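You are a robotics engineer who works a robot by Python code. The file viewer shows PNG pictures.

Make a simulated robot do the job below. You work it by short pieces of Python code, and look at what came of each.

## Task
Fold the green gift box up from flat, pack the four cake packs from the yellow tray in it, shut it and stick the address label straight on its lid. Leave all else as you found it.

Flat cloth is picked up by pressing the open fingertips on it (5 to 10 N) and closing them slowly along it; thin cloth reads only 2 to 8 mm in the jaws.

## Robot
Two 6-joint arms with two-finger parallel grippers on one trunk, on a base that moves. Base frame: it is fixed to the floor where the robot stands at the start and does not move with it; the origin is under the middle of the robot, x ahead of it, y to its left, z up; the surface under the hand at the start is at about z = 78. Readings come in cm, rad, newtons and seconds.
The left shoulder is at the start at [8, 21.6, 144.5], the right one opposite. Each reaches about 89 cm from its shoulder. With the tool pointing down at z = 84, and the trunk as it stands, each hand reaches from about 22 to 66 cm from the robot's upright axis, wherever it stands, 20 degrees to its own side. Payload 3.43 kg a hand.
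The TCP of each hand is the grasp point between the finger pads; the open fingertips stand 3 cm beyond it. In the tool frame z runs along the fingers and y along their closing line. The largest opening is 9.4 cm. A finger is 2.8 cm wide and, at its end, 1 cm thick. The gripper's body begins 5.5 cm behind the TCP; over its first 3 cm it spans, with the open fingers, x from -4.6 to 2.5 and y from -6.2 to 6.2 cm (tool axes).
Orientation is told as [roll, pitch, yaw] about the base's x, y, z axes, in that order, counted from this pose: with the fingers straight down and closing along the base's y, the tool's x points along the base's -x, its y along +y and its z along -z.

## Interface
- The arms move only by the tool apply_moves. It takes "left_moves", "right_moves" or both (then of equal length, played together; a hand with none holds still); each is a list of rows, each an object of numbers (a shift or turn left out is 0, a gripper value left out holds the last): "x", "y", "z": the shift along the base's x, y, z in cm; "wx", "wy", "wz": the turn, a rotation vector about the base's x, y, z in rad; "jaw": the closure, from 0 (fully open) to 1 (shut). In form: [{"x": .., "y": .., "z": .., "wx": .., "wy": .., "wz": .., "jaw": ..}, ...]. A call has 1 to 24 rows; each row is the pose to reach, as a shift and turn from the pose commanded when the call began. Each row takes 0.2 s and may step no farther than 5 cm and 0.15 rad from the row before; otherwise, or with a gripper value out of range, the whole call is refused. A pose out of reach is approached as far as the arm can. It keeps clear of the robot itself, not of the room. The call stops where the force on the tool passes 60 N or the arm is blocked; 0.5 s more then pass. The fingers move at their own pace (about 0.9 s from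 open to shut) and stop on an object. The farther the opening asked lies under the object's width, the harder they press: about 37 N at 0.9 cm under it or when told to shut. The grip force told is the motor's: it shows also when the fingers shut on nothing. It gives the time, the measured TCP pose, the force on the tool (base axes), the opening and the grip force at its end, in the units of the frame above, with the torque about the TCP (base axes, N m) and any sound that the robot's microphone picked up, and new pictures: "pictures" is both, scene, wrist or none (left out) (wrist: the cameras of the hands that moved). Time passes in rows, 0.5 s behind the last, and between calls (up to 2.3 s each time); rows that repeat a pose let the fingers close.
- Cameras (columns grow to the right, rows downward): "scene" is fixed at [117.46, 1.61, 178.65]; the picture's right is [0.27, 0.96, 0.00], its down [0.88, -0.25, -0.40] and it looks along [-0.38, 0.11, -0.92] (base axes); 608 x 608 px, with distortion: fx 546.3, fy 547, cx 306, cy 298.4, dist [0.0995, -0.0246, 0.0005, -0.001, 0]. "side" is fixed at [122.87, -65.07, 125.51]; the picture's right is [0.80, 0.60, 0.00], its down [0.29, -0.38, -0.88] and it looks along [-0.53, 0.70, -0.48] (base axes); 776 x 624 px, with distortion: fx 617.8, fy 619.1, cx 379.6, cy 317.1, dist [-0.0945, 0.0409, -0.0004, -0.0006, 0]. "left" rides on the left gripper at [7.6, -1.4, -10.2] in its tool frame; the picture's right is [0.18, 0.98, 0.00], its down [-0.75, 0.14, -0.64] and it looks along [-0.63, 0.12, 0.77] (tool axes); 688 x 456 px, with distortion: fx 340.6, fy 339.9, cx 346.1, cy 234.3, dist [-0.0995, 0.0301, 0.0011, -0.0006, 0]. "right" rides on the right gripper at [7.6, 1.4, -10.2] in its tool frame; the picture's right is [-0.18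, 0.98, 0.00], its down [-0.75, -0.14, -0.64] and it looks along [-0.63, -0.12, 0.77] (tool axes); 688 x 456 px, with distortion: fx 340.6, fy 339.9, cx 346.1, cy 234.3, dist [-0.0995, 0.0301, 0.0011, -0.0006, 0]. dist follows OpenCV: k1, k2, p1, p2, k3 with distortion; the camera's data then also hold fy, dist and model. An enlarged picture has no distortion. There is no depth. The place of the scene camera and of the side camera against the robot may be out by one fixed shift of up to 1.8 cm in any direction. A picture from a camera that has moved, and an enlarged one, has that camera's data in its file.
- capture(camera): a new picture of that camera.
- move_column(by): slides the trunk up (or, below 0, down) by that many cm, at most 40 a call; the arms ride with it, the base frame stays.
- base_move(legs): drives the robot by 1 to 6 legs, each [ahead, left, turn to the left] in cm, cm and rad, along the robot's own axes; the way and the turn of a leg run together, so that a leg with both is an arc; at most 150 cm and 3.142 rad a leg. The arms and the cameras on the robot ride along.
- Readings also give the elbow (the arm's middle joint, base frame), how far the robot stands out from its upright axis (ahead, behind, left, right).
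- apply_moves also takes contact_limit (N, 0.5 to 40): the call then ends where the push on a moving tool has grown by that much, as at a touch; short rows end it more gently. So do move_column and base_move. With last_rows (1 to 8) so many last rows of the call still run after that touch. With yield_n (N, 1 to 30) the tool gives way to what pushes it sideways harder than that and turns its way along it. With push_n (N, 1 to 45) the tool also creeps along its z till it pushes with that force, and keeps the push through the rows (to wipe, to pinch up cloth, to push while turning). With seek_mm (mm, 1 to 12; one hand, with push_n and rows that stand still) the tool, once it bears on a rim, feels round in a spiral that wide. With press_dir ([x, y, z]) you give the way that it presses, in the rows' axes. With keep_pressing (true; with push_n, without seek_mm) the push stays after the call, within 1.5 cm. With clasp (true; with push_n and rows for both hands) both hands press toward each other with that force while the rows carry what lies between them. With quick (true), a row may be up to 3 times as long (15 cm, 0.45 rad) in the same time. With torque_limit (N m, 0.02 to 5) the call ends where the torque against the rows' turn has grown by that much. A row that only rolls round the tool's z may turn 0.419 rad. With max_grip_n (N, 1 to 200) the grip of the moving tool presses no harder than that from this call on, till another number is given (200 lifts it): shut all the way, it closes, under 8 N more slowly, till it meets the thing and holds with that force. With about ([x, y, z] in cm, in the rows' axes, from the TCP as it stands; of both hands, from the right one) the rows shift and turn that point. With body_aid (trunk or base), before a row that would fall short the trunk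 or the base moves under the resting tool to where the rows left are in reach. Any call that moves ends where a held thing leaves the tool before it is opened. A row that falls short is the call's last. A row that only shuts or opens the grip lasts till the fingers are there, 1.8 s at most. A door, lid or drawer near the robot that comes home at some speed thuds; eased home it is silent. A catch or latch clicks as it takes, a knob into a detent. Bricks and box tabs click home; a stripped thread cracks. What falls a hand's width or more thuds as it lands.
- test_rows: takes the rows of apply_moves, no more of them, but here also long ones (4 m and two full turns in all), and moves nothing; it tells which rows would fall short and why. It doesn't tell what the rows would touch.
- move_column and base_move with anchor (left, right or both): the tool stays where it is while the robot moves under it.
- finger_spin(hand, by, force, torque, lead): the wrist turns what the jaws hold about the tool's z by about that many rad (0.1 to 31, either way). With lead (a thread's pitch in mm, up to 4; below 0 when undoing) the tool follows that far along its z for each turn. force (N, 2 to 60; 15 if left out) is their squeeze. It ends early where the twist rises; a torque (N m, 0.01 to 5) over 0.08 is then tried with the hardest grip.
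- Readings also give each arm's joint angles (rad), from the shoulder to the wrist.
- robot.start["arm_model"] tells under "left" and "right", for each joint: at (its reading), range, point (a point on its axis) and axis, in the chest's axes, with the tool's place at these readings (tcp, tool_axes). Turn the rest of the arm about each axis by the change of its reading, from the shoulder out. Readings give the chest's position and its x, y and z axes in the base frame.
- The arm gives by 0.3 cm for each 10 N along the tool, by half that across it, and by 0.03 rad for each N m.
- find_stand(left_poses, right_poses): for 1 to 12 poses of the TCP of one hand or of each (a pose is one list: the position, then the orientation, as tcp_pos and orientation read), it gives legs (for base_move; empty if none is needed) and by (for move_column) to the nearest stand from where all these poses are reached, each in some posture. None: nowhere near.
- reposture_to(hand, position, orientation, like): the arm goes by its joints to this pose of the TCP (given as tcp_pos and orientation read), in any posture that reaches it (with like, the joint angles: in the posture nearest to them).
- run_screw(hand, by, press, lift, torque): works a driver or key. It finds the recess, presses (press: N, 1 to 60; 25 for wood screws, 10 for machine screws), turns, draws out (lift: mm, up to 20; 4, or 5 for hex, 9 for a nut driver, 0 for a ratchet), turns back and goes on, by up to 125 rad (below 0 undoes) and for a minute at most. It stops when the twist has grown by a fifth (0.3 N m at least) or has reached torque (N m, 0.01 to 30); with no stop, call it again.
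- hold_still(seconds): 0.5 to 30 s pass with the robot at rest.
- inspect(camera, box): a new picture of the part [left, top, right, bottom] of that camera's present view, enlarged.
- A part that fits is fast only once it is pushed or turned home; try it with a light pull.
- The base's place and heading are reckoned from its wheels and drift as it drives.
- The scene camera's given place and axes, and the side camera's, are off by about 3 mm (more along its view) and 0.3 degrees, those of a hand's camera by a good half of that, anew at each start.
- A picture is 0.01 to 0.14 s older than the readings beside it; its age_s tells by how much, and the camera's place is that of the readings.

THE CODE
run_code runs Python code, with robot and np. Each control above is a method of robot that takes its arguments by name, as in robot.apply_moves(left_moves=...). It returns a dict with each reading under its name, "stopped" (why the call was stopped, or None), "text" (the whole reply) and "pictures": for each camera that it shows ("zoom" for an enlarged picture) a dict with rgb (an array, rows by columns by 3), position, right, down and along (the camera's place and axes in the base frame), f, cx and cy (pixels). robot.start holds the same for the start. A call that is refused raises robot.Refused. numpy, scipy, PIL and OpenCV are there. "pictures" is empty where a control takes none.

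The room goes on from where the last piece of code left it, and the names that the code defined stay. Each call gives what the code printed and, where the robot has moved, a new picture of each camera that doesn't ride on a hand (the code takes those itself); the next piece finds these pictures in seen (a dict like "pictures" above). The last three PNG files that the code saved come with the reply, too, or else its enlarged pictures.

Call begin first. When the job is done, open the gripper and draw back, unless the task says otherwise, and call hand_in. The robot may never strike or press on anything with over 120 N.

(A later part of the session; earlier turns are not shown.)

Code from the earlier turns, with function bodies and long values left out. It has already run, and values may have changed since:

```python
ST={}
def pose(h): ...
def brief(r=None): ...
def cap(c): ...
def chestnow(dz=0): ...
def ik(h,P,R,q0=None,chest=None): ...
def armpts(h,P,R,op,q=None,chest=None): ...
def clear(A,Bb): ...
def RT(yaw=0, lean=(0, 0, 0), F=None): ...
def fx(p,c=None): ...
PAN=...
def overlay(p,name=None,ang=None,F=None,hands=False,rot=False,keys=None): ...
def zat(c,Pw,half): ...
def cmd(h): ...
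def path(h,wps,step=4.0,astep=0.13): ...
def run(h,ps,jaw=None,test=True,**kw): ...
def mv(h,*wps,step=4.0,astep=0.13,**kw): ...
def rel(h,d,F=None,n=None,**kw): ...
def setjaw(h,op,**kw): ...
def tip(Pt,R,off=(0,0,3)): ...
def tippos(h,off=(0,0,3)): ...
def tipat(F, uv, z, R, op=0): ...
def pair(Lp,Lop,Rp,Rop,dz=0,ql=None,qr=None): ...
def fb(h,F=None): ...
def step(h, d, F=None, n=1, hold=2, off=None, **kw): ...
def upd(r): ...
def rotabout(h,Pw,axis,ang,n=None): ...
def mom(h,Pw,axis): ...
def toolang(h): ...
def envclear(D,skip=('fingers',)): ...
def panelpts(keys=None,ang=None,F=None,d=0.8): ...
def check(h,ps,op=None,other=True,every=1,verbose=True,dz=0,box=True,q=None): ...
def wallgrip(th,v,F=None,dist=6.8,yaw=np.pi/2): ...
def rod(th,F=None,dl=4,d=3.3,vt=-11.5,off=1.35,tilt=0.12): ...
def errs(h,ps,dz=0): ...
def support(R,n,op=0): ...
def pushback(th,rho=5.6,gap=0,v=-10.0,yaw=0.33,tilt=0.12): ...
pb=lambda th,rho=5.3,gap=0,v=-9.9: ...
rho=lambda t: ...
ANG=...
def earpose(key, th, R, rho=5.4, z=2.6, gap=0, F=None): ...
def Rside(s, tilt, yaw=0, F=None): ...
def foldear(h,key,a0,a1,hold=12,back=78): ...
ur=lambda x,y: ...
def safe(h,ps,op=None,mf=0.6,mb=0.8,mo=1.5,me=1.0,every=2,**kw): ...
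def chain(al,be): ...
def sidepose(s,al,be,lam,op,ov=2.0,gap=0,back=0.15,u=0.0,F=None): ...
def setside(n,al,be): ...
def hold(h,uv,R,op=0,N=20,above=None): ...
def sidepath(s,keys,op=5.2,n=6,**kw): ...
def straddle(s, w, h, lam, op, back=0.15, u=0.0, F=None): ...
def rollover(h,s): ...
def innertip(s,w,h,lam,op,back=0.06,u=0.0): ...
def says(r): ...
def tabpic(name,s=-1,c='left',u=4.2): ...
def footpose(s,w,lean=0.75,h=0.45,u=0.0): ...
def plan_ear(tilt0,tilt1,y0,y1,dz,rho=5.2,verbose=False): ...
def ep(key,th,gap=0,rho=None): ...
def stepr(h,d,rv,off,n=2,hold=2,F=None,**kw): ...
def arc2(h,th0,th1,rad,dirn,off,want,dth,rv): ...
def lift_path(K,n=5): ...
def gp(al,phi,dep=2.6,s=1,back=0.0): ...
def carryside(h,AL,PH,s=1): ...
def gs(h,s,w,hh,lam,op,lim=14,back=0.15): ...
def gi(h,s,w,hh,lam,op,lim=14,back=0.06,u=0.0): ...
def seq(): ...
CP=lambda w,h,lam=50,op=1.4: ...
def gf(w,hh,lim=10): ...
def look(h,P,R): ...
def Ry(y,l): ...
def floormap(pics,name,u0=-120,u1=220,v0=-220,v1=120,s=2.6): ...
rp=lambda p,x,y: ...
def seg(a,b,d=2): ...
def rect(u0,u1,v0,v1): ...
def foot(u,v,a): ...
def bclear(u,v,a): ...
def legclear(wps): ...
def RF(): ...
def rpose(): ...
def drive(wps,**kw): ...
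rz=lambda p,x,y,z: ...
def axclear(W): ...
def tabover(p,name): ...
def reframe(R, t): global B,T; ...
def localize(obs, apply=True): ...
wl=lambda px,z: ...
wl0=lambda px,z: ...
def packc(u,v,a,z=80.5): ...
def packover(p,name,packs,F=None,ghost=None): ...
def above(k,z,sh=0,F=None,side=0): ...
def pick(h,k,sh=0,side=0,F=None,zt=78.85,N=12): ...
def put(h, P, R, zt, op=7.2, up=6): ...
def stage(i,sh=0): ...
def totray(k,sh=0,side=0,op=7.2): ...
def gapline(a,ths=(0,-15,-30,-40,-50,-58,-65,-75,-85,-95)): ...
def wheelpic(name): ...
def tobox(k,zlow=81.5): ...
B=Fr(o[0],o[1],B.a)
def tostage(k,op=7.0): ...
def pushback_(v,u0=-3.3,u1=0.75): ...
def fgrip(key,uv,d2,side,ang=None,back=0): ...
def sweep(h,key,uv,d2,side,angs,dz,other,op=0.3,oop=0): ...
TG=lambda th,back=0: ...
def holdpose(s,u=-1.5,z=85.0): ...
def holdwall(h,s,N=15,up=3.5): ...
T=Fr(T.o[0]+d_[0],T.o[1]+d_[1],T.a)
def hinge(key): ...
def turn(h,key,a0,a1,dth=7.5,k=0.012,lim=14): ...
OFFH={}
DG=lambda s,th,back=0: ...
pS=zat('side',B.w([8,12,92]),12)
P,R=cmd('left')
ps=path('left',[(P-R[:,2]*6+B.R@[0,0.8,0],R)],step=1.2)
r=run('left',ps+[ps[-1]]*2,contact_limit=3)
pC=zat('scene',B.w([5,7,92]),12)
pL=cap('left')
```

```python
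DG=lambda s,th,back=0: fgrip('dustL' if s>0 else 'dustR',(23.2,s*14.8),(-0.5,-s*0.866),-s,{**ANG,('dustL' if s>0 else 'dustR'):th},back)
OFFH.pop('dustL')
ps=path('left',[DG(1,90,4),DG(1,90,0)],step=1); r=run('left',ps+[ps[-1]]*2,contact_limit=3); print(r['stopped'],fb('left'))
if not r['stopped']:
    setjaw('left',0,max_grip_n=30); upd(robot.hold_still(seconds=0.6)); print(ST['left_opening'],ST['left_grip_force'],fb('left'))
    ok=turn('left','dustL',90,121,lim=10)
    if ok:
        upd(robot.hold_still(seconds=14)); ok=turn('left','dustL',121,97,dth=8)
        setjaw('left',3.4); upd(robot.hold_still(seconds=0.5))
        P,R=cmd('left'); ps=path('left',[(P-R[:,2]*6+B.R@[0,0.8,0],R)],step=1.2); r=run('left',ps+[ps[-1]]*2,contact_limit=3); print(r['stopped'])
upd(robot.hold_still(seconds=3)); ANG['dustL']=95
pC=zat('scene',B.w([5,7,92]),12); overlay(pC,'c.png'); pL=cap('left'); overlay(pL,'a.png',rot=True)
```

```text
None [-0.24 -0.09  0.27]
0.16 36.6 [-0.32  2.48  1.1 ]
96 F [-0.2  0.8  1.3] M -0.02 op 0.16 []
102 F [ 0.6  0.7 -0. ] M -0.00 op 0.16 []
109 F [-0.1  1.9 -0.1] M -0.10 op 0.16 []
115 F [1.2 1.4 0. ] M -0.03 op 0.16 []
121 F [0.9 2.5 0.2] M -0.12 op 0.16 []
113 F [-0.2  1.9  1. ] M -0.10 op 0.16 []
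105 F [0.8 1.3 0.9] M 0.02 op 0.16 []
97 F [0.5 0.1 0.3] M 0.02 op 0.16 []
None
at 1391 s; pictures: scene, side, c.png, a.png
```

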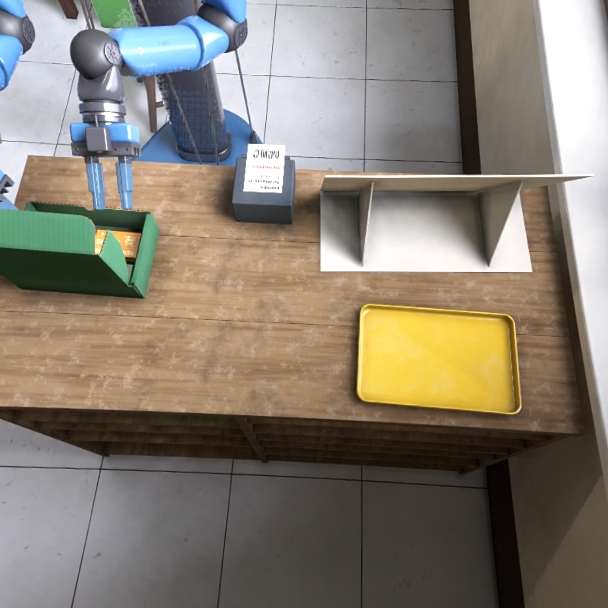

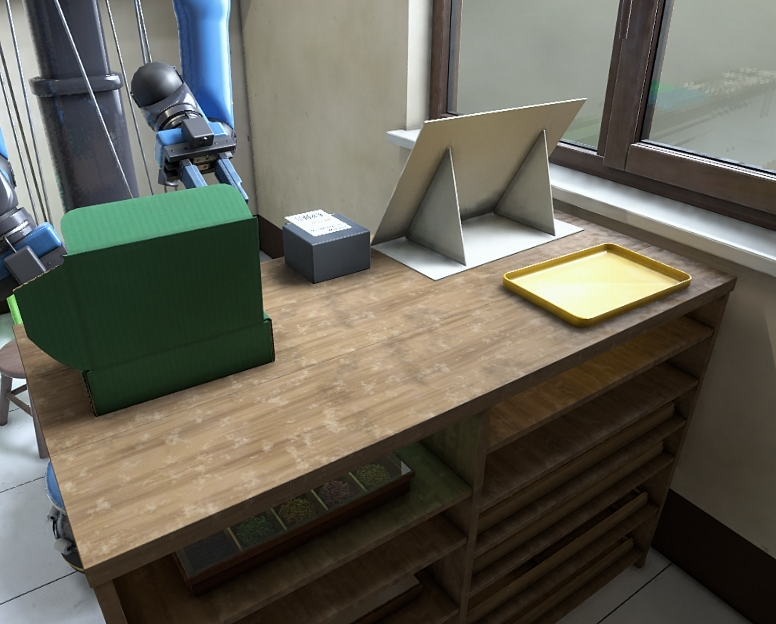

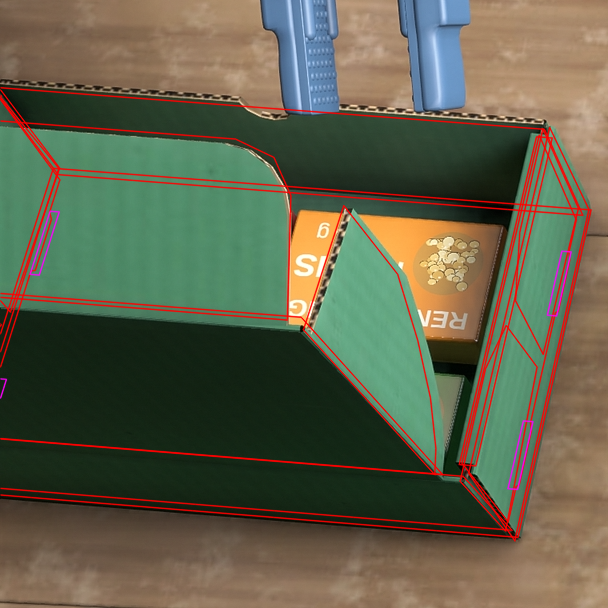

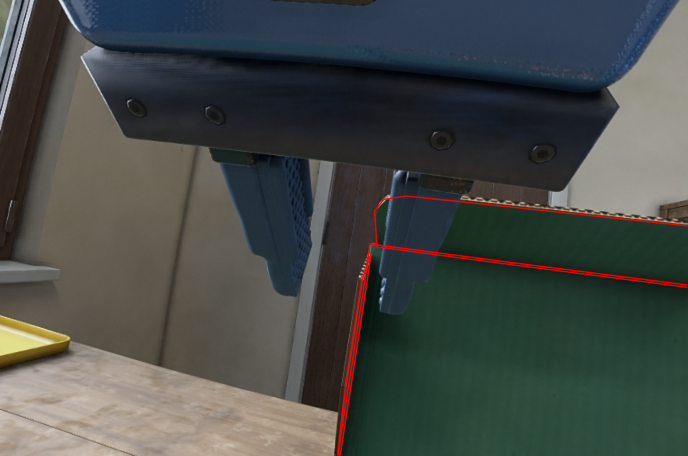

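```python
def holdpose(s,u=-3.0,z=85.0):
    R=RT(0,(-s*0.35,-0.2,0),B); return tipat(B,(u,s*10.7),z,R),R
P,R=cmd('left'); safe('left',path('left',[(B.w([-6,16,95]),RT(0,(-0.3,-0.55,0),B))],step=3,astep=0.1),op=3.4)
holdwall('left',1)
r=upd(robot.apply_moves(right_moves=[dict(z=0.8),dict(z=1.6),dict(z=2.4),dict(z=3.2),dict(z=3.2)])); print(fb('right'),fb('left'))
P,R=cmd('right'); safe('right',path('right',[(P+B.R@[-1,-6,2],R)],step=3),op=0)
setjaw('right',3.4)
ps=path('right',[DG(-1,45,7),DG(-1,20,6),DG(-1,0,4.2)],step=3,astep=0.12); print(errs('right',ps)); safe('right',ps+[ps[-1]]*2,op=3.4,me=2.5)
pS=zat('side',B.w([8,-12,92]),12); overlay(pS,'b.png',hands=True); pR=cap('right'); overlay(pR,'a.png',rot=True,hands=True)
sweep('right','dustR',(23.2,-14.8),(-0.5,0.866),1,(0,40,80,105,122),0,pose('left'))
```

```text
left n=6 ik 0.0 | other (15.5, 'body', 'body', 0) | env (10.0, 'body', 'printer', 5) | box (10.0, 'body', 'tuck', 0) | fingers (3.7, 'f', 'dustL', 0) | q [-0.16  0.04  0.    2.14  0.23 -1.59  0.17]
left n=5 ik 0.0 | other (17.3, 'body', 'body', 4) | env (7.5, 'elbow', 'printer', 2) | box (4.6, 'body', 'dustL', 4) | fingers (1.1, 'f', 'outL', 4) | q [-0.21  0.24  0.    1.75  0.32 -1.73  0.24]
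touch True
hold [-4.05 11.6  84.51] [-1.53  0.16 12.02]
[0.1  0.02 0.6 ] [-3.57  0.48 15.5 ]
right n=3 ik 0.0 | other (19.5, 'body', 'body', 0) | env (15.9, 'body', 'table', 0) | box (6.5, 'body', 'tuck', 0) | fingers (3.4, 'f', 'topR', 0) | q [ 0.23  0.22  0.    1.87  0.41 -1.92  0.  ]
[0.0, 0.0, 0.0, 0.0, 0.0, 0.0, 0.0, 0.0, 0.0, 0.0, 0.0, 0.0, 0.0, 0.0, 0.0, 0.0]
right n=18 ik 0.0 | other (23.5, 'fingers', 'body', 0) | env (18.6, 'body', 'table', 0) | box (9.4, 'body', 'tuck', 0) | fingers (2.2, 'f', 'dustR', 14) | q [ 0.41  0.83  0.    0.75  1.02 -1.91 -1.67]
  0 0.0 other (25.0, 'fingers', 'body') env (18.0, 'cam', 'table') box (3.5, 'fingers', 'lid') [ 0.35  0.77  0.    0.79  1.02 -1.86 -1.66]
  40 0.0 other (22.8, 'fingers', 'body') env (15.0, 'cam', 'table') box (3.5, 'fingers', 'lid') [ 0.33  0.24  0.    1.71  0.89 -1.47 -0.97]
  80 0.0 other (16.5, 'body', 'body') env (14.3, 'cam', 'table') box (3.5, 'fingers', 'lid') [-0.03 -0.01  0.    2.05  0.09 -1.07 -0.08]
  105 0.0 other (10.7, 'body', 'body') env (14.2, 'cam', 'table') box (3.1, 'fingers', 'lid') [-0.33  0.07  0.    1.95 -0.57 -1.22  0.6 ]
  122 0.0 other (4.5, 'cam', 'body') env (14.0, 'cam', 'table') box (2.1, 'body', 'tuck') [-0.45  0.21  0.    1.77 -0.84 -1.44  0.92]
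  holder err 0.0 [-0.21  0.24  0.    1.71  0.32 -1.69  0.23] (4.4, 'body', 'dustL')
at 1407 s; pictures: scene, side, b.png, a.png
```

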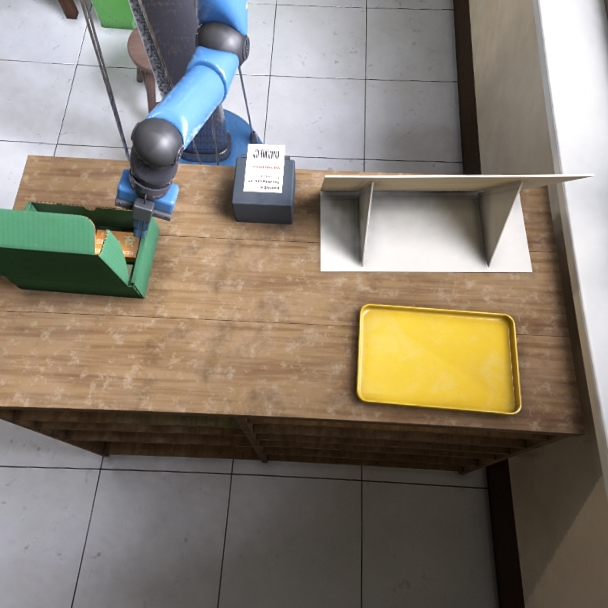

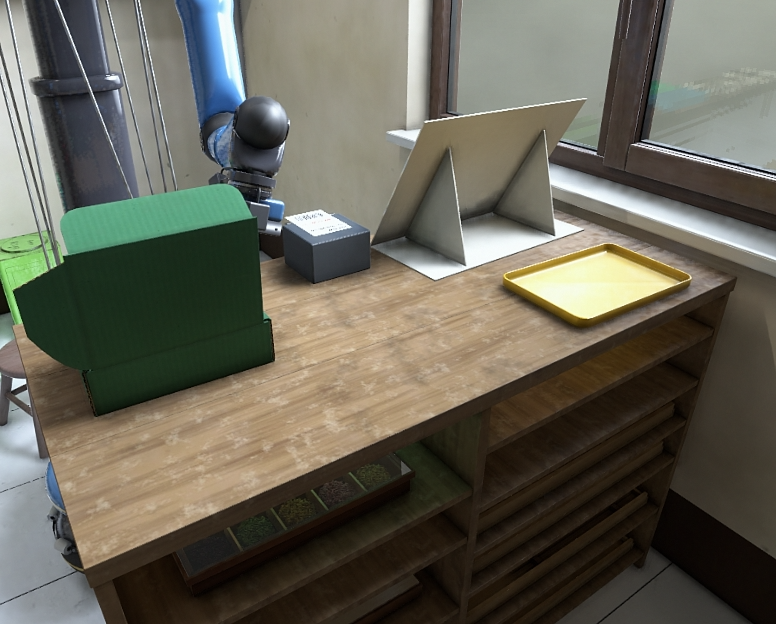

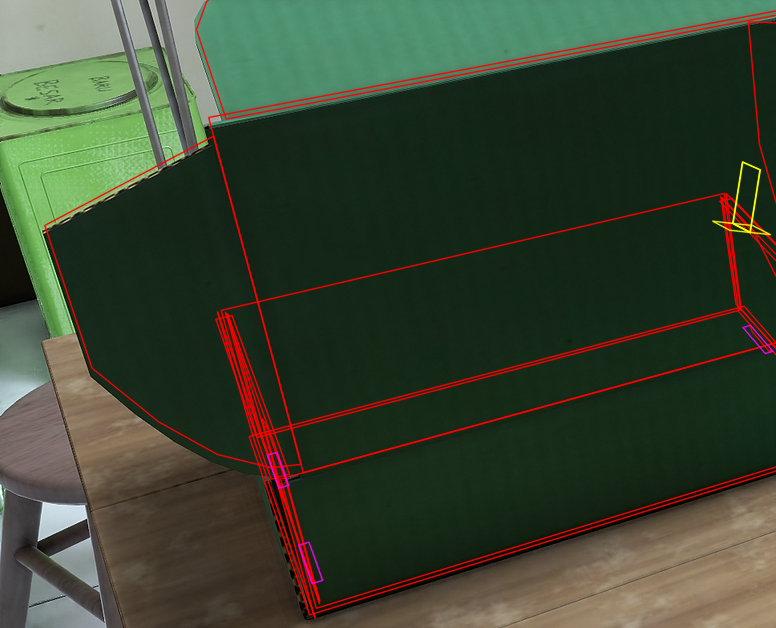

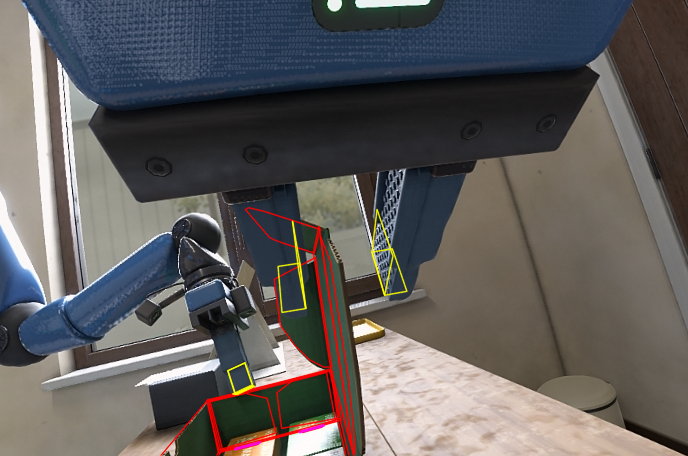

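```python
ANG['back']=84.3
ps=path('right',[DG(-1,0,0)],step=1); r=run('right',ps+[ps[-1]]*2,contact_limit=3); print(r['stopped'],fb('right'))
if not r['stopped']:
    setjaw('right',0,max_grip_n=30); upd(robot.hold_still(seconds=0.6)); print(ST['right_opening'],ST['right_grip_force'],fb('right'))
    ok=turn('right','dustR',0,122,lim=10)
    if ok:
        upd(robot.hold_still(seconds=15)); ok=turn('right','dustR',122,97,dth=8.5)
        setjaw('right',3.4); upd(robot.hold_still(seconds=0.5))
        P,R=cmd('right'); ps=path('right',[(P-R[:,2]*5+B.R@[0,-0.8,0],R)],step=1.2); r=run('right',ps+[ps[-1]]*2,contact_limit=3); print(r['stopped'])
        upd(robot.hold_still(seconds=3)); ANG['dustR']=95
pS=zat('side',B.w([5,-7,92]),13); overlay(pS,'b.png'); pR=cap('right'); overlay(pR,'a.png',rot=True); print(fb('left'))
```

```text
None [ 0.15  0.17 -0.13]
0.17 36.9 [1.44 0.35 1.55]
7 F [ 1.  -0.9  0.3] M -0.03 op 0.17 []
14 F [ 0.  -1.8 -0.7] M -0.13 op 0.17 []
22 F [ 0.8 -1.  -0.6] M -0.15 op 0.17 []
29 F [ 0.8 -2.  -0.4] M -0.17 op 0.17 []
36 F [ 0.2 -1.4 -0.1] M -0.07 op 0.17 []
43 F [ 0.5 -1.7 -0.3] M -0.14 op 0.17 []
50 F [ 1.2 -1.4  0.1] M -0.09 op 0.17 []
57 F [ 0.  -2.  -0.3] M -0.11 op 0.17 []
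65 F [ 0.9 -1.1 -1.1] M -0.13 op 0.17 []
72 F [ 0.2 -0.9 -0.4] M -0.06 op 0.17 []
79 F [-0.5 -1.8  0.2] M -0.13 op 0.17 []
86 F [ 0.1 -1.  -0.4] M -0.12 op 0.17 []
93 F [-0.3 -1.5 -0.2] M -0.13 op 0.17 []
100 F [-0.8 -1.1 -0.8] M -0.10 op 0.17 []
108 F [-0.9 -0.3 -0.6] M -0.11 op 0.17 []
115 F [-0.3 -0.6 -1.1] M -0.09 op 0.17 []
122 F [-0.5 -1.  -1.3] M -0.10 op 0.17 []
114 F [ 0.1 -0.6 -1.1] M -0.02 op 0.17 []
105 F [ 0.1 -1.4 -0.6] M -0.01 op 0.17 []
97 F [ 0.1  0.  -0.8] M -0.00 op 0.17 []
None
[-0.56  0.32 14.28]
at 1453 s; pictures: scene, side, b.png, a.png
```

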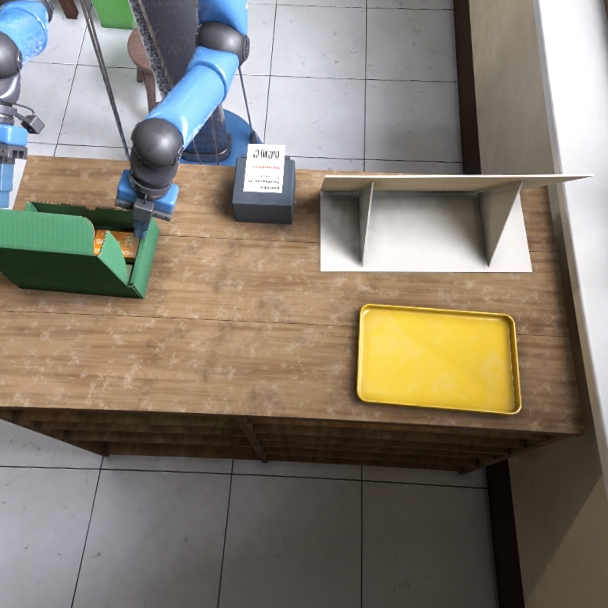

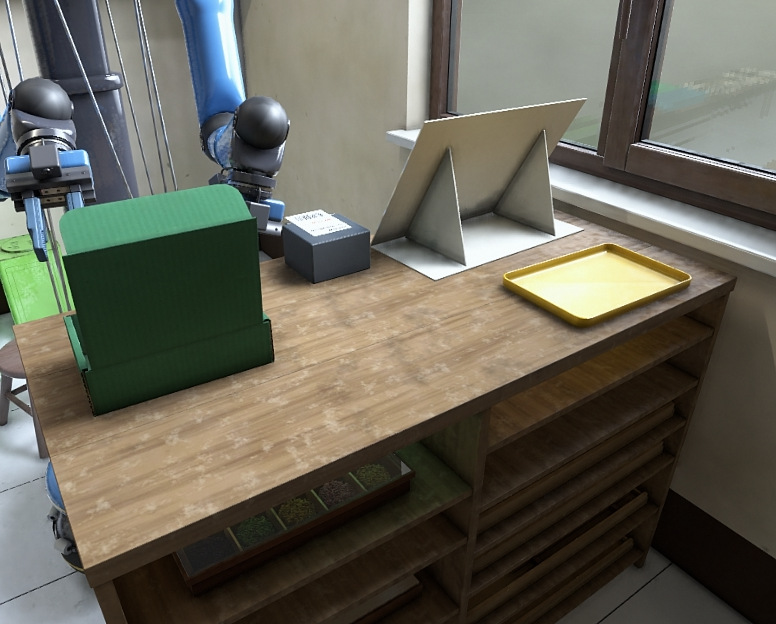

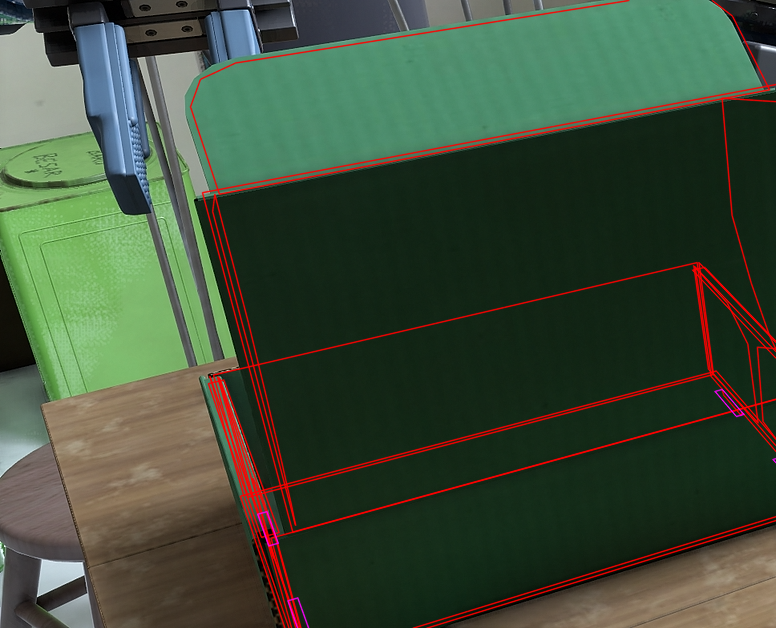

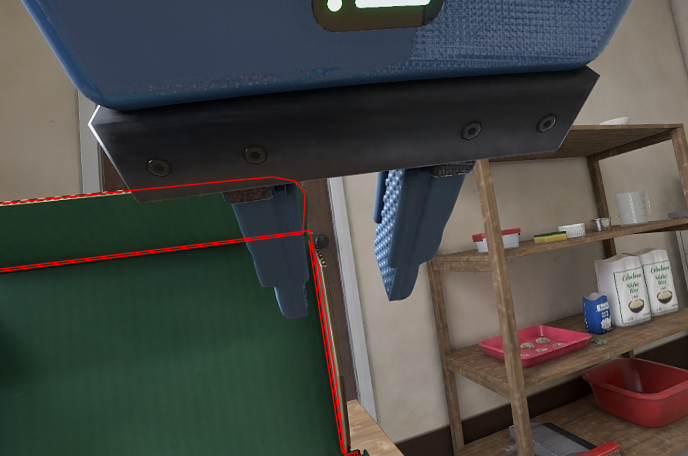

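```python
def sidehold(s,z,tilt=0.22,u=-1.0,w=11.8,yaw=0.0):
    R=Rside(s,tilt,yaw); lo=np.array([-1.15,0,3]); lo=lo if (R@lo)[2]<(R@np.array([1.15,0,3]))[2] else np.array([1.15,0,3])
    return tip(B.w([u,s*w,z]),R,lo),R
OPC=7.8
def Rcl(lam): return RT(-np.pi/2,(0,-np.radians(lam),0),B)
def rearpose(Pr,lam,v=0.0,op=None):
    R=Rcl(lam); op=op or OPC; sg=np.sign((B.R.T@R)[0,1])
    return tip(B.w([Pr[0],v,78.15+Pr[1]]),R,(0,sg*op/2,3)),R
def lidgeo(th,Hu):
    t=np.radians(th); e=np.array([-np.cos(t),np.sin(t)]); n=np.array([np.sin(t),np.cos(t)]); return np.array([Hu,6.63])+15*e,e,n
def phase1(th,lam,d=1.5,gap=0,Hu=None):
    Hu=Hu or np.interp(th,[62,92],[7.6,8.2]); C,e,n=lidgeo(th,Hu); L=np.radians(lam); a=np.array([np.sin(L),-np.cos(L)]); c=np.array([np.cos(L),np.sin(L)])
    return rearpose((C+0.15*n+d*a+gap*c) if th>90-lam else (C-d*e+(0.12+gap)*n),lam)
def chord(th,F,lam,Hu=8.0,show=False):
    C,e,n=lidgeo(th,Hu); L=np.radians(lam); c=np.array([np.cos(L),np.sin(L)]); g=np.radians(180-th+F); et=np.array([np.cos(g),np.sin(g)]); nt=np.array([np.sin(g),-np.cos(g)])
    d,r_=np.linalg.solve(np.c_[-e,-et],OPC*c+0.1*nt-0.1*n)
    if show: print((th,F,lam),'d %.1f r %.1f'%(d,r_),'front',(C+r_*et+0.1*nt).round(2),'tuck tip',(C+5.8*et).round(2))
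    return rearpose(C-d*e+0.1*n,lam)
def setlid(th,F,Hu): ANG['back']=90-np.degrees(np.arcsin((Hu-7.55)/6.65)); ANG['lid']=180-th-ANG['back']; ANG['tuck']=F
CH=[(30,66,7,7.6),(29,75,8,7.7),(28,85,8,7.9),(27,95,7,8.0),(26,103,5,8.0),(22,103,8,8.0),(19,103,10,8.0),(17,103,12,8.0)]
for k in CH: chord(*k,show=True)
A0=dict(ANG); Ph=sidehold(-1,84.85)
for dz in (0,3):
    qo,eo=ik('right',*Ph,None,chestnow(dz)); O=armpts('right',*Ph,0,qo,chestnow(dz)); print('dz',dz,'holder',round(eo,2),qo.round(2),envclear(O)); q=None
    for th,F,lam,Hu,ph in [(95,62,20,8.2,1),(75,62,18,7.9,1),(55,62,16,7.6,1),(32,62,8,7.6,1)]+[k+(2,) for k in CH[::2]]:
        setlid(th,F,Hu); P,R=phase1(th,lam) if ph==1 else chord(th,F,lam,Hu); q,e=ik('left',P,R,q,chestnow(dz)); A=armpts('left',P,R,OPC,q,chestnow(dz)); BP=panelpts(); fg=A.pop('fingers')
        print('  ',th,round(e,1),clear(A,O),clear(A,BP),'holder-lid',clear(O,{k:BP[k] for k in('lid','dustR','tuck')}),q.round(2))
ANG.update(A0)
```

```text
(30, 66, 7) d 4.1 r 5.1 front [-9.55 11.23] tuck tip [-10.08  10.72]
(29, 75, 8) d 4.9 r 4.8 front [-8.81 10.53] tuck tip [-9.45  9.73]
(28, 85, 8) d 5.8 r 4.5 front [-7.88  9.94] tuck tip [-8.5   8.81]
(27, 95, 7) d 6.7 r 4.3 front [-7.06  9.52] tuck tip [-7.54  8.06]
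(26, 103, 5) d 7.5 r 4.0 front [-6.48  9.33] tuck tip [-6.79  7.55]
(22, 103, 8) d 7.5 r 3.9 front [-6.61  8.44] tuck tip [-6.82  6.52]
(19, 103, 10) d 7.6 r 3.8 front [-6.67  7.79] tuck tip [-6.79  5.75]
(17, 103, 12) d 7.6 r 3.8 front [-6.71  7.28] tuck tip [-6.75  5.23]
dz 0 holder 0.0 [ 0.4   0.44  0.    0.91  1.27 -1.85  1.28] (7.1, 'body', 'table')
   95 0.0 (17.5, 'body', 'cam') (2.3, 'body', 'tuck') holder-lid (4.9, 'fingers', 'dustR') [-0.54  0.66  0.    1.44 -0.16 -1.78 -1.15]
   75 0.0 (17.6, 'body', 'cam') (4.0, 'body', 'tuck') holder-lid (2.6, 'fingers', 'dustR') [-0.58  0.55  0.    1.64 -0.16 -1.91 -1.12]
   55 0.0 (17.5, 'body', 'cam') (6.2, 'body', 'tuck') holder-lid (1.1, 'fingers', 'dustR') [-0.62  0.45  0.    1.76 -0.16 -1.96 -1.09]
   32 0.4 (16.2, 'body', 'fingers') (7.6, 'body', 'lid') holder-lid (0.8, 'fingers', 'dustR') [-0.63  0.4   0.    1.74 -0.08 -2.01 -1.04]
   30 0.0 (14.6, 'body', 'fingers') (6.1, 'body', 'lid') holder-lid (0.8, 'fingers', 'dustR') [-0.6   0.44  0.    1.63 -0.07 -1.96 -1.05]
   28 0.0 (13.4, 'body', 'fingers') (5.2, 'body', 'tuck') holder-lid (0.7, 'fingers', 'dustR') [-0.59  0.45  0.    1.56 -0.07 -1.9  -1.07]
   26 0.0 (12.5, 'body', 'fingers') (4.7, 'body', 'lid') holder-lid (0.8, 'fingers', 'dustR') [-0.56  0.51  0.    1.45 -0.04 -1.88 -1.08]
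   19 0.0 (11.5, 'body', 'fingers') (4.9, 'body', 'lid') holder-lid (0.7, 'fingers', 'dustR') [-0.59  0.44  0.    1.51 -0.09 -1.8  -1.07]
dz 3 holder 0.0 [ 0.4   0.5   0.    0.72  1.24 -1.8   1.14] (7.1, 'body', 'table')
   95 0.0 (17.5, 'body', 'cam') (2.3, 'body', 'tuck') holder-lid (4.9, 'fingers', 'dustR') [-0.54  0.63  0.    1.4  -0.16 -1.71 -1.14]
   75 0.0 (17.6, 'body', 'cam') (4.0, 'body', 'tuck') holder-lid (2.6, 'fingers', 'dustR') [-0.58  0.51  0.    1.6  -0.16 -1.83 -1.11]
   55 0.0 (17.5, 'body', 'cam') (6.2, 'body', 'tuck') holder-lid (1.1, 'fingers', 'dustR') [-0.62  0.41  0.    1.71 -0.15 -1.89 -1.07]
   32 0.0 (16.2, 'body', 'fingers') (7.6, 'body', 'lid') holder-lid (0.8, 'fingers', 'dustR') [-0.63  0.37  0.    1.69 -0.08 -1.94 -1.03]
   30 0.0 (14.6, 'body', 'fingers') (6.1, 'body', 'lid') holder-lid (0.8, 'fingers', 'dustR') [-0.6   0.41  0.    1.58 -0.07 -1.88 -1.05]
   28 0.0 (13.4, 'body', 'fingers') (5.2, 'body', 'tuck') holder-lid (0.7, 'fingers', 'dustR') [-0.59  0.43  0.    1.51 -0.07 -1.81 -1.06]
   26 0.0 (12.5, 'body', 'fingers') (4.7, 'body', 'lid') holder-lid (0.8, 'fingers', 'dustR') [-0.56  0.49  0.    1.38 -0.04 -1.8  -1.08]
   19 0.0 (11.5, 'body', 'fingers') (4.9, 'body', 'lid') holder-lid (0.7, 'fingers', 'dustR') [-0.59  0.42  0.    1.44 -0.09 -1.72 -1.06]
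at 1453 s; pictures: none, as the robot has not moved
```

```python
import inspect as _I
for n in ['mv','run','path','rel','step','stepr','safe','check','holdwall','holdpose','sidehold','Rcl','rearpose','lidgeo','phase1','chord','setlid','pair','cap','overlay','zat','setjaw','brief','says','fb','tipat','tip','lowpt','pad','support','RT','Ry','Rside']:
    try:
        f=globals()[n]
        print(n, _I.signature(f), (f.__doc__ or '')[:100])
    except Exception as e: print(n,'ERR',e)
print(CH, OPC)
print(ANG)
print(PAN.keys())
brief()
```

```text
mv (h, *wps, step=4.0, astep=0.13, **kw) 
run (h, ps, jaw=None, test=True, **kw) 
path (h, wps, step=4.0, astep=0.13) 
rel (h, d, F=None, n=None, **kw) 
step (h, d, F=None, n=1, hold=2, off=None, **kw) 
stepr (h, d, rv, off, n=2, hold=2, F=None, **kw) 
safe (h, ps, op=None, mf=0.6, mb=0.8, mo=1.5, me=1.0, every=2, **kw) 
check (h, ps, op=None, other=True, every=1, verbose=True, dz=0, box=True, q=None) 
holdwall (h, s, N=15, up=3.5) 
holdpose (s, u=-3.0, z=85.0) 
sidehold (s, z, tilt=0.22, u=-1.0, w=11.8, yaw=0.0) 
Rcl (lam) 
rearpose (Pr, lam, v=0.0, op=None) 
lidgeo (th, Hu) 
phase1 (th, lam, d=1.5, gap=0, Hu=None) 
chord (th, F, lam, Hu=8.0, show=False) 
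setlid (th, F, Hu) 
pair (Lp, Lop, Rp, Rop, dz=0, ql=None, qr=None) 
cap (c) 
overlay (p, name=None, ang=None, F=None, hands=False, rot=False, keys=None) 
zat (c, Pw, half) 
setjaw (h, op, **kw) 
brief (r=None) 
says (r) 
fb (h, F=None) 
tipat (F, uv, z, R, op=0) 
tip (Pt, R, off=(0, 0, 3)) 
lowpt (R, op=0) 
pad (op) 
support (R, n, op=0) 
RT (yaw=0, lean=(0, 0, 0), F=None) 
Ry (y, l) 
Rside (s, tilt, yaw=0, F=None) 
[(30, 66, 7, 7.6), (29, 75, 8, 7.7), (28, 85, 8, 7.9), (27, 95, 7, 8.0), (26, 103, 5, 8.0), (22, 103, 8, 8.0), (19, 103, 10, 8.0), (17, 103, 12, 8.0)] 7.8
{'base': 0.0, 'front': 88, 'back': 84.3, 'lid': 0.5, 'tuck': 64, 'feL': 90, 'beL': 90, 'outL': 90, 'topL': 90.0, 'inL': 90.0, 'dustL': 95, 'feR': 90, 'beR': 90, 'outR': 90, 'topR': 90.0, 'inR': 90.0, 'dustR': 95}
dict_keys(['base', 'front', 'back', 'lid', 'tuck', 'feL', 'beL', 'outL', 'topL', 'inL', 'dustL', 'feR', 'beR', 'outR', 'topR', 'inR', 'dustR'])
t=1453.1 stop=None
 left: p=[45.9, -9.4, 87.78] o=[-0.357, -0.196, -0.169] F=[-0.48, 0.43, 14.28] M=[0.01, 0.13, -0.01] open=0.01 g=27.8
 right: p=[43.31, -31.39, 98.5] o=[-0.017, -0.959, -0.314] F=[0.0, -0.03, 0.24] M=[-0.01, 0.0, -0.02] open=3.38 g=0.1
at 1453 s; pictures: none, as the robot has not moved
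```

```python
p=cap('scene'); overlay(p,'o_scene.png',hands=True)
p2=cap('side'); overlay(p2,'o_side.png',hands=True)
print(B.__dict__ if hasattr(B,'__dict__') else B)
print(T.__dict__ if hasattr(T,'__dict__') else T)
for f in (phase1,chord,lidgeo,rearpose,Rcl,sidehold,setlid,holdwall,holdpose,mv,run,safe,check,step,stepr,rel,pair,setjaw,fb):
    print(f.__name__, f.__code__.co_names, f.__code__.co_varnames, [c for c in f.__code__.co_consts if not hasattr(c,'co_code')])
print(phase1(95,20,gap=1))
print(chord(30,66,7,7.6,show=True))
print(sidehold(-1,84.85))
print(fb('left'),fb('right'))
```

```text
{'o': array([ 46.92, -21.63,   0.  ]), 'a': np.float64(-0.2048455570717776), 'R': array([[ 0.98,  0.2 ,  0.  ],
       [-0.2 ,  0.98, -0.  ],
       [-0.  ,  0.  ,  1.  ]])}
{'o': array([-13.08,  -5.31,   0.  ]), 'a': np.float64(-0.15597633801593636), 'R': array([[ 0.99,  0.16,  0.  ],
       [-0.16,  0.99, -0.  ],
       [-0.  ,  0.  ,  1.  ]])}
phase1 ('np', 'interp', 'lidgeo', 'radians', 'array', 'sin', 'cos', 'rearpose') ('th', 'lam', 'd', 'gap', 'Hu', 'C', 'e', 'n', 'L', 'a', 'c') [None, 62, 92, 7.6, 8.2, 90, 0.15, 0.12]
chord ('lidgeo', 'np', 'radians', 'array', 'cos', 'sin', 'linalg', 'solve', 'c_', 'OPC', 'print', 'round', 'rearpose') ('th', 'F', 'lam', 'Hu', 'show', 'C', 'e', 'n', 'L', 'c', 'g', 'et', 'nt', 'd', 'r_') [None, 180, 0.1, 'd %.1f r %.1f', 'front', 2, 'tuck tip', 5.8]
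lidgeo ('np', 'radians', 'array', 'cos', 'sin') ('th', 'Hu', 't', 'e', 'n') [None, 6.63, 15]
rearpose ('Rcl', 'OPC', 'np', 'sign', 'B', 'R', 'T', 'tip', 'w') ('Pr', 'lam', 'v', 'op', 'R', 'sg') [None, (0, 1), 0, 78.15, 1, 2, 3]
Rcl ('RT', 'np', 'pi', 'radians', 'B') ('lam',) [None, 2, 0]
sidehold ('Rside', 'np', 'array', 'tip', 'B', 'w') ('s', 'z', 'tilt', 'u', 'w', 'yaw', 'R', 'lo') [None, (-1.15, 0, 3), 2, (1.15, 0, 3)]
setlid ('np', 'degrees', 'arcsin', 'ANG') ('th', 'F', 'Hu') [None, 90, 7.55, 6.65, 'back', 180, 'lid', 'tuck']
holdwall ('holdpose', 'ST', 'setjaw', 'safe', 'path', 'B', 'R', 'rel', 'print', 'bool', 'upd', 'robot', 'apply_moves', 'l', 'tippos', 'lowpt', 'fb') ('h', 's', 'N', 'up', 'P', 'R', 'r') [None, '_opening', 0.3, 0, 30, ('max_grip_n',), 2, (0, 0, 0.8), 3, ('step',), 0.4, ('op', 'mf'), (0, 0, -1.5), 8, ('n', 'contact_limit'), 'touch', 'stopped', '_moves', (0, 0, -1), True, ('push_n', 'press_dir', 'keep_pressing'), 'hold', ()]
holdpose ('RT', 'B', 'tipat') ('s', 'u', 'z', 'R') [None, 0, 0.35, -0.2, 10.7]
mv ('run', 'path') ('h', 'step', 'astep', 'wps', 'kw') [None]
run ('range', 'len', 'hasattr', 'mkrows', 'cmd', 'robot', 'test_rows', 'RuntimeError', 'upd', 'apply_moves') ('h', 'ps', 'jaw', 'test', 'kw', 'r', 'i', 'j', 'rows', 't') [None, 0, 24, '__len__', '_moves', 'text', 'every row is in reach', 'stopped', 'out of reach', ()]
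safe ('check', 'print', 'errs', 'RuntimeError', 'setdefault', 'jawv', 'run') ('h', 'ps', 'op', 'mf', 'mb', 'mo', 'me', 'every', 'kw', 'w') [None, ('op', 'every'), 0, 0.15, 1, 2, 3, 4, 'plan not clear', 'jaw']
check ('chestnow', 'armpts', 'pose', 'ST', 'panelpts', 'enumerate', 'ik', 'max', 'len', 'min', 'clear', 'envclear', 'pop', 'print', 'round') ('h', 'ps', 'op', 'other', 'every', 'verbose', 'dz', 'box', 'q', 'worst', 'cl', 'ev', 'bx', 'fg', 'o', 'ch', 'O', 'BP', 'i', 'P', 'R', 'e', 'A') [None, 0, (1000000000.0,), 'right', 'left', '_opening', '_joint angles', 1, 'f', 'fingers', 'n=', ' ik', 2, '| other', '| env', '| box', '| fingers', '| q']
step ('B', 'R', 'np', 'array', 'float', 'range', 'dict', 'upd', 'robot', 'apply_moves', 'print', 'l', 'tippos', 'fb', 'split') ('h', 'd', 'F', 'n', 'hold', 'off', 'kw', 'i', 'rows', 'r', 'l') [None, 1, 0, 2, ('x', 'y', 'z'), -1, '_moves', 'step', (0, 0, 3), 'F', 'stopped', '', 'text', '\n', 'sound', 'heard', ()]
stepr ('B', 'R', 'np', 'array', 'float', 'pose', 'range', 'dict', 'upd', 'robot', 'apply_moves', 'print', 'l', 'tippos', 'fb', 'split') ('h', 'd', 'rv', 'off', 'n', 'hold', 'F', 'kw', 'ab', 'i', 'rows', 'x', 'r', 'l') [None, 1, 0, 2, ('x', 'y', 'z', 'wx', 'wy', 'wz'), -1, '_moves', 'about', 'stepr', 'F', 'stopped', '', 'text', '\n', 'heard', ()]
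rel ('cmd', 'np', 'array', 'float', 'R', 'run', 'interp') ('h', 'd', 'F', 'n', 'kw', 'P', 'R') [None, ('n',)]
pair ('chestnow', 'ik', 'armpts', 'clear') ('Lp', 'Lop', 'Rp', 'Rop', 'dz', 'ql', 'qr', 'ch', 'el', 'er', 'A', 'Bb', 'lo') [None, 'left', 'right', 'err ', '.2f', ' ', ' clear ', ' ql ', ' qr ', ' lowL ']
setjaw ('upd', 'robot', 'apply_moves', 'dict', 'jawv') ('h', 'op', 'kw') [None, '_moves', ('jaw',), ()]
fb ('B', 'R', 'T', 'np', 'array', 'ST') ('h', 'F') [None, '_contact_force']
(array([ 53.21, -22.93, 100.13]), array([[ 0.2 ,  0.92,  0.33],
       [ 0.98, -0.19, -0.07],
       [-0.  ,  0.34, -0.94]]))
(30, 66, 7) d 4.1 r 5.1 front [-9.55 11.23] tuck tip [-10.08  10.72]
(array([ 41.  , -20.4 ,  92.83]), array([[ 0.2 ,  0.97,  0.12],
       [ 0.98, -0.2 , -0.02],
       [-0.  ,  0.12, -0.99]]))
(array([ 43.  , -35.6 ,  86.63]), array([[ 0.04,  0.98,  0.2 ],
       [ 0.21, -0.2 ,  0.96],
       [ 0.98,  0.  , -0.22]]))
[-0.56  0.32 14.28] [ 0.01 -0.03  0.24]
at 1453 s; pictures: o_scene.png, o_side.png
```

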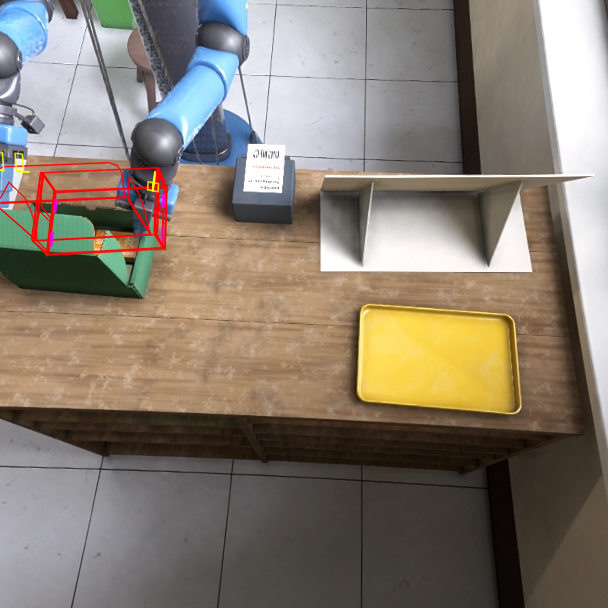

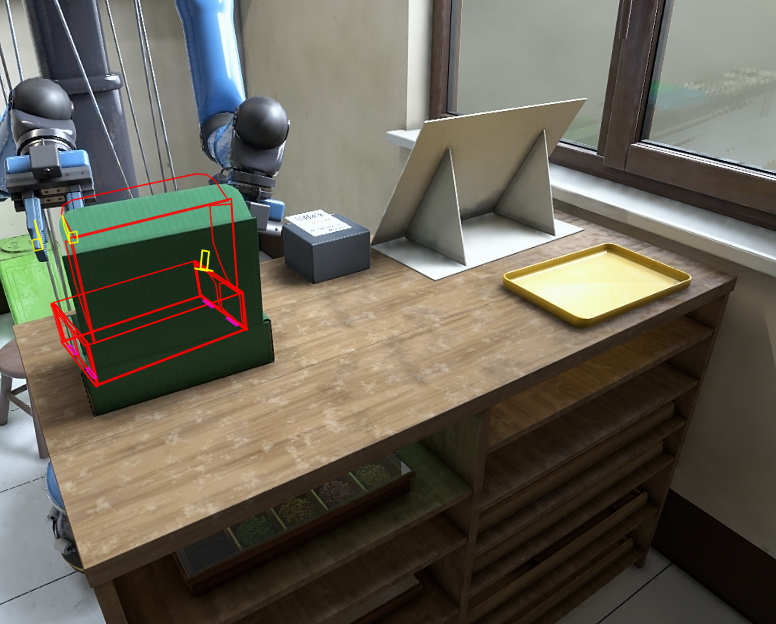

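```python
overlay(fx(p),'o_scene.png',hands=True)
overlay(fx(p2),'o_side.png',hands=True)
print(fx(p)['position'],fx(p2)['position'])
```

```text
[103.04  14.79 177.12] [118.19 -50.29 123.98]
at 1453 s; pictures: o_scene.png, o_side.png
```

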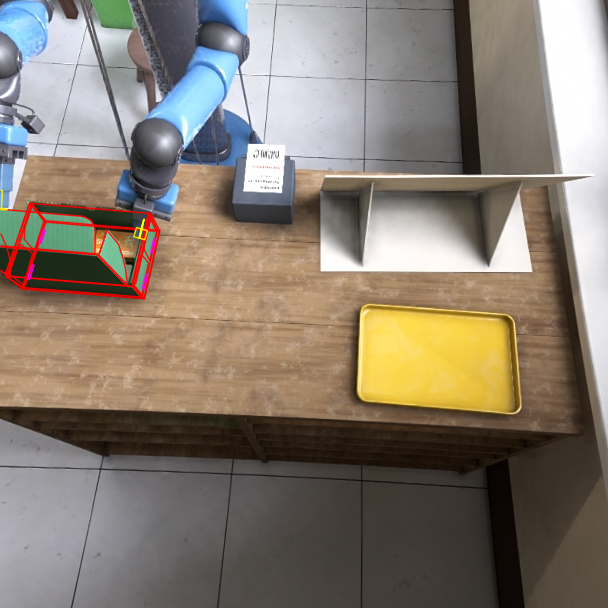

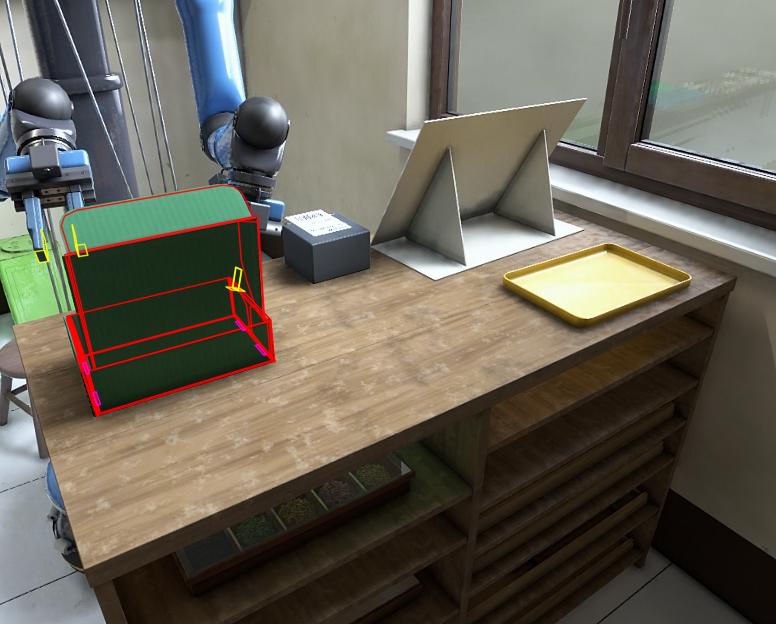

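```python
r=upd(robot.apply_moves(left_moves=[dict(z=z) for z in (0.8,1.6,2.4,3.2,5,7)]))
print(says(r))
r=upd(robot.move_column(by=3))
brief()
print(B.l(tippos('left')),B.l(tippos('right')))
print(ST['left_joint angles'],ST['right_joint angles'])
print(chestnow())
```

```text
[]
t=1456.5 stop=None
 left: p=[45.82, -9.57, 97.18] o=[-0.352, -0.19, -0.17] F=[0.5, -0.6, 0.0] M=[-0.01, 0.03, 0.02] open=0.01 g=28.7
 right: p=[43.39, -31.17, 101.47] o=[-0.019, -0.959, -0.313] F=[-0.1, -0.2, 0.4] M=[0.0, 0.0, 0.01] open=3.38 g=0.0
[-2.96 10.57 94.41] [  0.92 -10.38  99.75]
[-0.213, 0.298, 0.0, 1.854, 0.326, -1.881, 0.298] [-0.272, -0.042, 0.0, 2.194, -0.391, -1.269, 0.387]
(array([ -7.68,  -7.2 , 135.29]), array([[ 0.99,  0.15,  0.  ],
       [-0.15,  0.99, -0.  ],
       [-0.  ,  0.  ,  1.  ]]))
at 1457 s; pictures: scene, side
```

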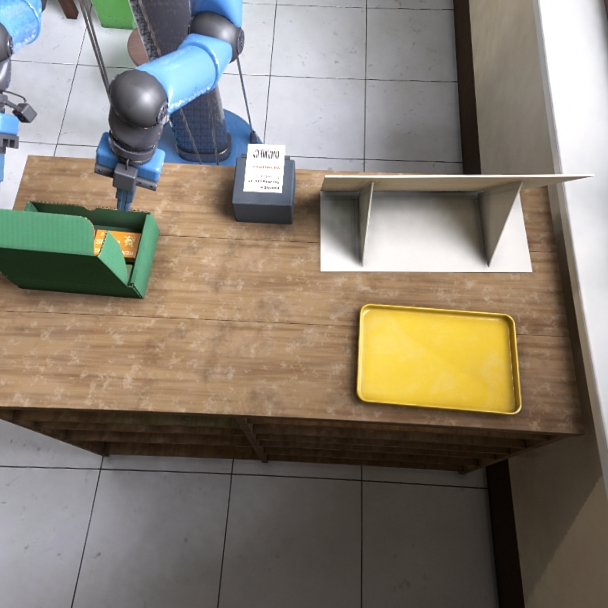

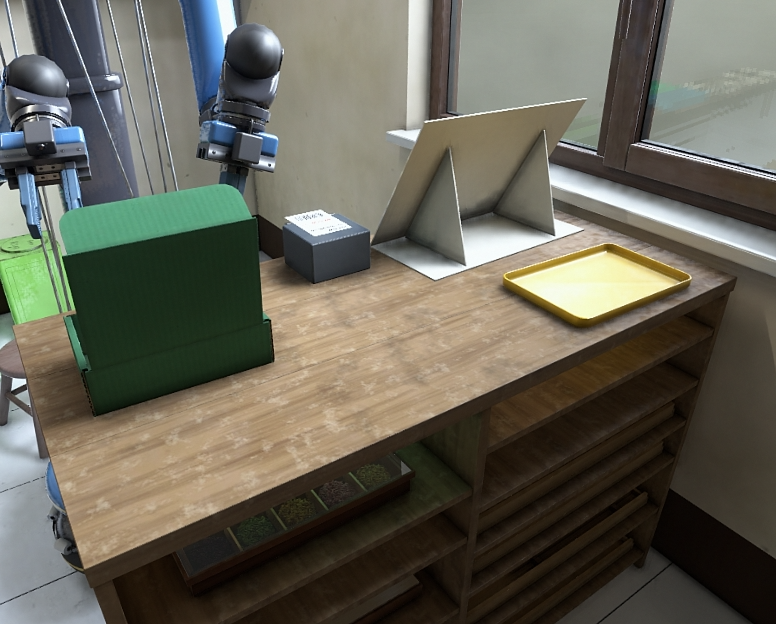

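```python
P0,R0=cmd('right')
Ph,Rh=sidehold(-1,84.85)
w1=(P0+B.R@np.array([-4,-7,0]),R0)
w2=(Ph+B.R@np.array([0,-6,8]),Rh)
w3=(Ph+B.R@np.array([0,0,2.5]),Rh)
ps=path('right',[w1,w2,w3])
print(check('right',ps,op=3.4))
```

```text
right n=28 ik 5.33 | other (10.3, 'body', 'body', 0) | env (11.1, 'cam', 'table', 0) | box (0.2, 'cam', 'tuck', 26) | fingers (1.0, 'f', 'dustR', 27) | q [ 0.09  0.51  0.    1.26  0.45 -2.01  1.81]
(5.33115497603322, (10.3, 'body', 'body', 0), (11.1, 'cam', 'table', 0), (0.2, 'cam', 'tuck', 26), (1.0, 'f', 'dustR', 27))
at 1457 s; pictures: none, as the robot has not moved
```

```python
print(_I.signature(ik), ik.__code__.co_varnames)
q=ST['right_joint angles']
for i,(P,R) in enumerate(ps):
    o=ik('right',P,R,q) if 'q' in ik.__code__.co_varnames[:4] or True else None
    q=o[0]
    if i%2==1: print(i,B.l(P).round(1),np.round(o[0],2),np.round(o[1:],2))
print(ik('right',Ph,Rh))
print(robot.start['arm_model']['right'])
```

```text
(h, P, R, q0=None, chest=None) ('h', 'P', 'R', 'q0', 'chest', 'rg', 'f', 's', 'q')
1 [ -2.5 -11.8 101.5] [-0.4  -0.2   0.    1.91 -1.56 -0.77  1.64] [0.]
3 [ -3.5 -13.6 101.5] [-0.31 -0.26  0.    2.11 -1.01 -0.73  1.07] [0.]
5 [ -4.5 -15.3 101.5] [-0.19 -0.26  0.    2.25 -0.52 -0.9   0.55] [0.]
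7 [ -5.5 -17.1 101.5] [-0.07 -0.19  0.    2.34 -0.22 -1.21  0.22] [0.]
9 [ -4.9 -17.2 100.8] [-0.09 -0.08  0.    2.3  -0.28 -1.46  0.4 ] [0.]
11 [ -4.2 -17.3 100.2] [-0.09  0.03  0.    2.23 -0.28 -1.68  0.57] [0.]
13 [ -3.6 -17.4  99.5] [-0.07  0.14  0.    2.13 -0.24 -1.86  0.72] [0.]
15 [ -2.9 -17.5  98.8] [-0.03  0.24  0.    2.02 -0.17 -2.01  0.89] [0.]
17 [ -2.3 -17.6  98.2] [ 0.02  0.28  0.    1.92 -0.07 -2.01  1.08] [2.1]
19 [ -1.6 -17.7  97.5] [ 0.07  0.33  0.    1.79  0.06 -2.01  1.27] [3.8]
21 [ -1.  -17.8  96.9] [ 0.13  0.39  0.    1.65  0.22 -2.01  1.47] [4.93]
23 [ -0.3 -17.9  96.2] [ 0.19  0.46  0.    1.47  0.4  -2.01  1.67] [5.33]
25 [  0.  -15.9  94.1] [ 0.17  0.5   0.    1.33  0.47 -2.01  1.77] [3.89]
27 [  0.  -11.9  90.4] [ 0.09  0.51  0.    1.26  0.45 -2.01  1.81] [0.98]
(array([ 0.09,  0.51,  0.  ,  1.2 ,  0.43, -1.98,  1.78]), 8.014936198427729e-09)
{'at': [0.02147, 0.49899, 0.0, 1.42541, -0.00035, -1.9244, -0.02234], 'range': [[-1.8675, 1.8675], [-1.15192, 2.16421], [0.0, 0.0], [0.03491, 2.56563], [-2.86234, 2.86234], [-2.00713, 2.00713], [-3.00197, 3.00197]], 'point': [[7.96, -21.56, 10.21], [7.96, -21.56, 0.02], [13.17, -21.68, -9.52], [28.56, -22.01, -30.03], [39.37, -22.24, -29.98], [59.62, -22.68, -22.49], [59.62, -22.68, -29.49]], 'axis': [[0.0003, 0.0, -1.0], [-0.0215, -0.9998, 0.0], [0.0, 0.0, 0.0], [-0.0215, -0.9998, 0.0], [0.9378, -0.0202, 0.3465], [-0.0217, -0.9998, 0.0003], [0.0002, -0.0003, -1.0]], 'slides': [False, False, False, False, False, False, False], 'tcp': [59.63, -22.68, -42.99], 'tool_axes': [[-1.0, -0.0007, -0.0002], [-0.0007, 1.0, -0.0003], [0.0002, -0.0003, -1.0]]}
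at 1457 s; pictures: none, as the robot has not moved
```

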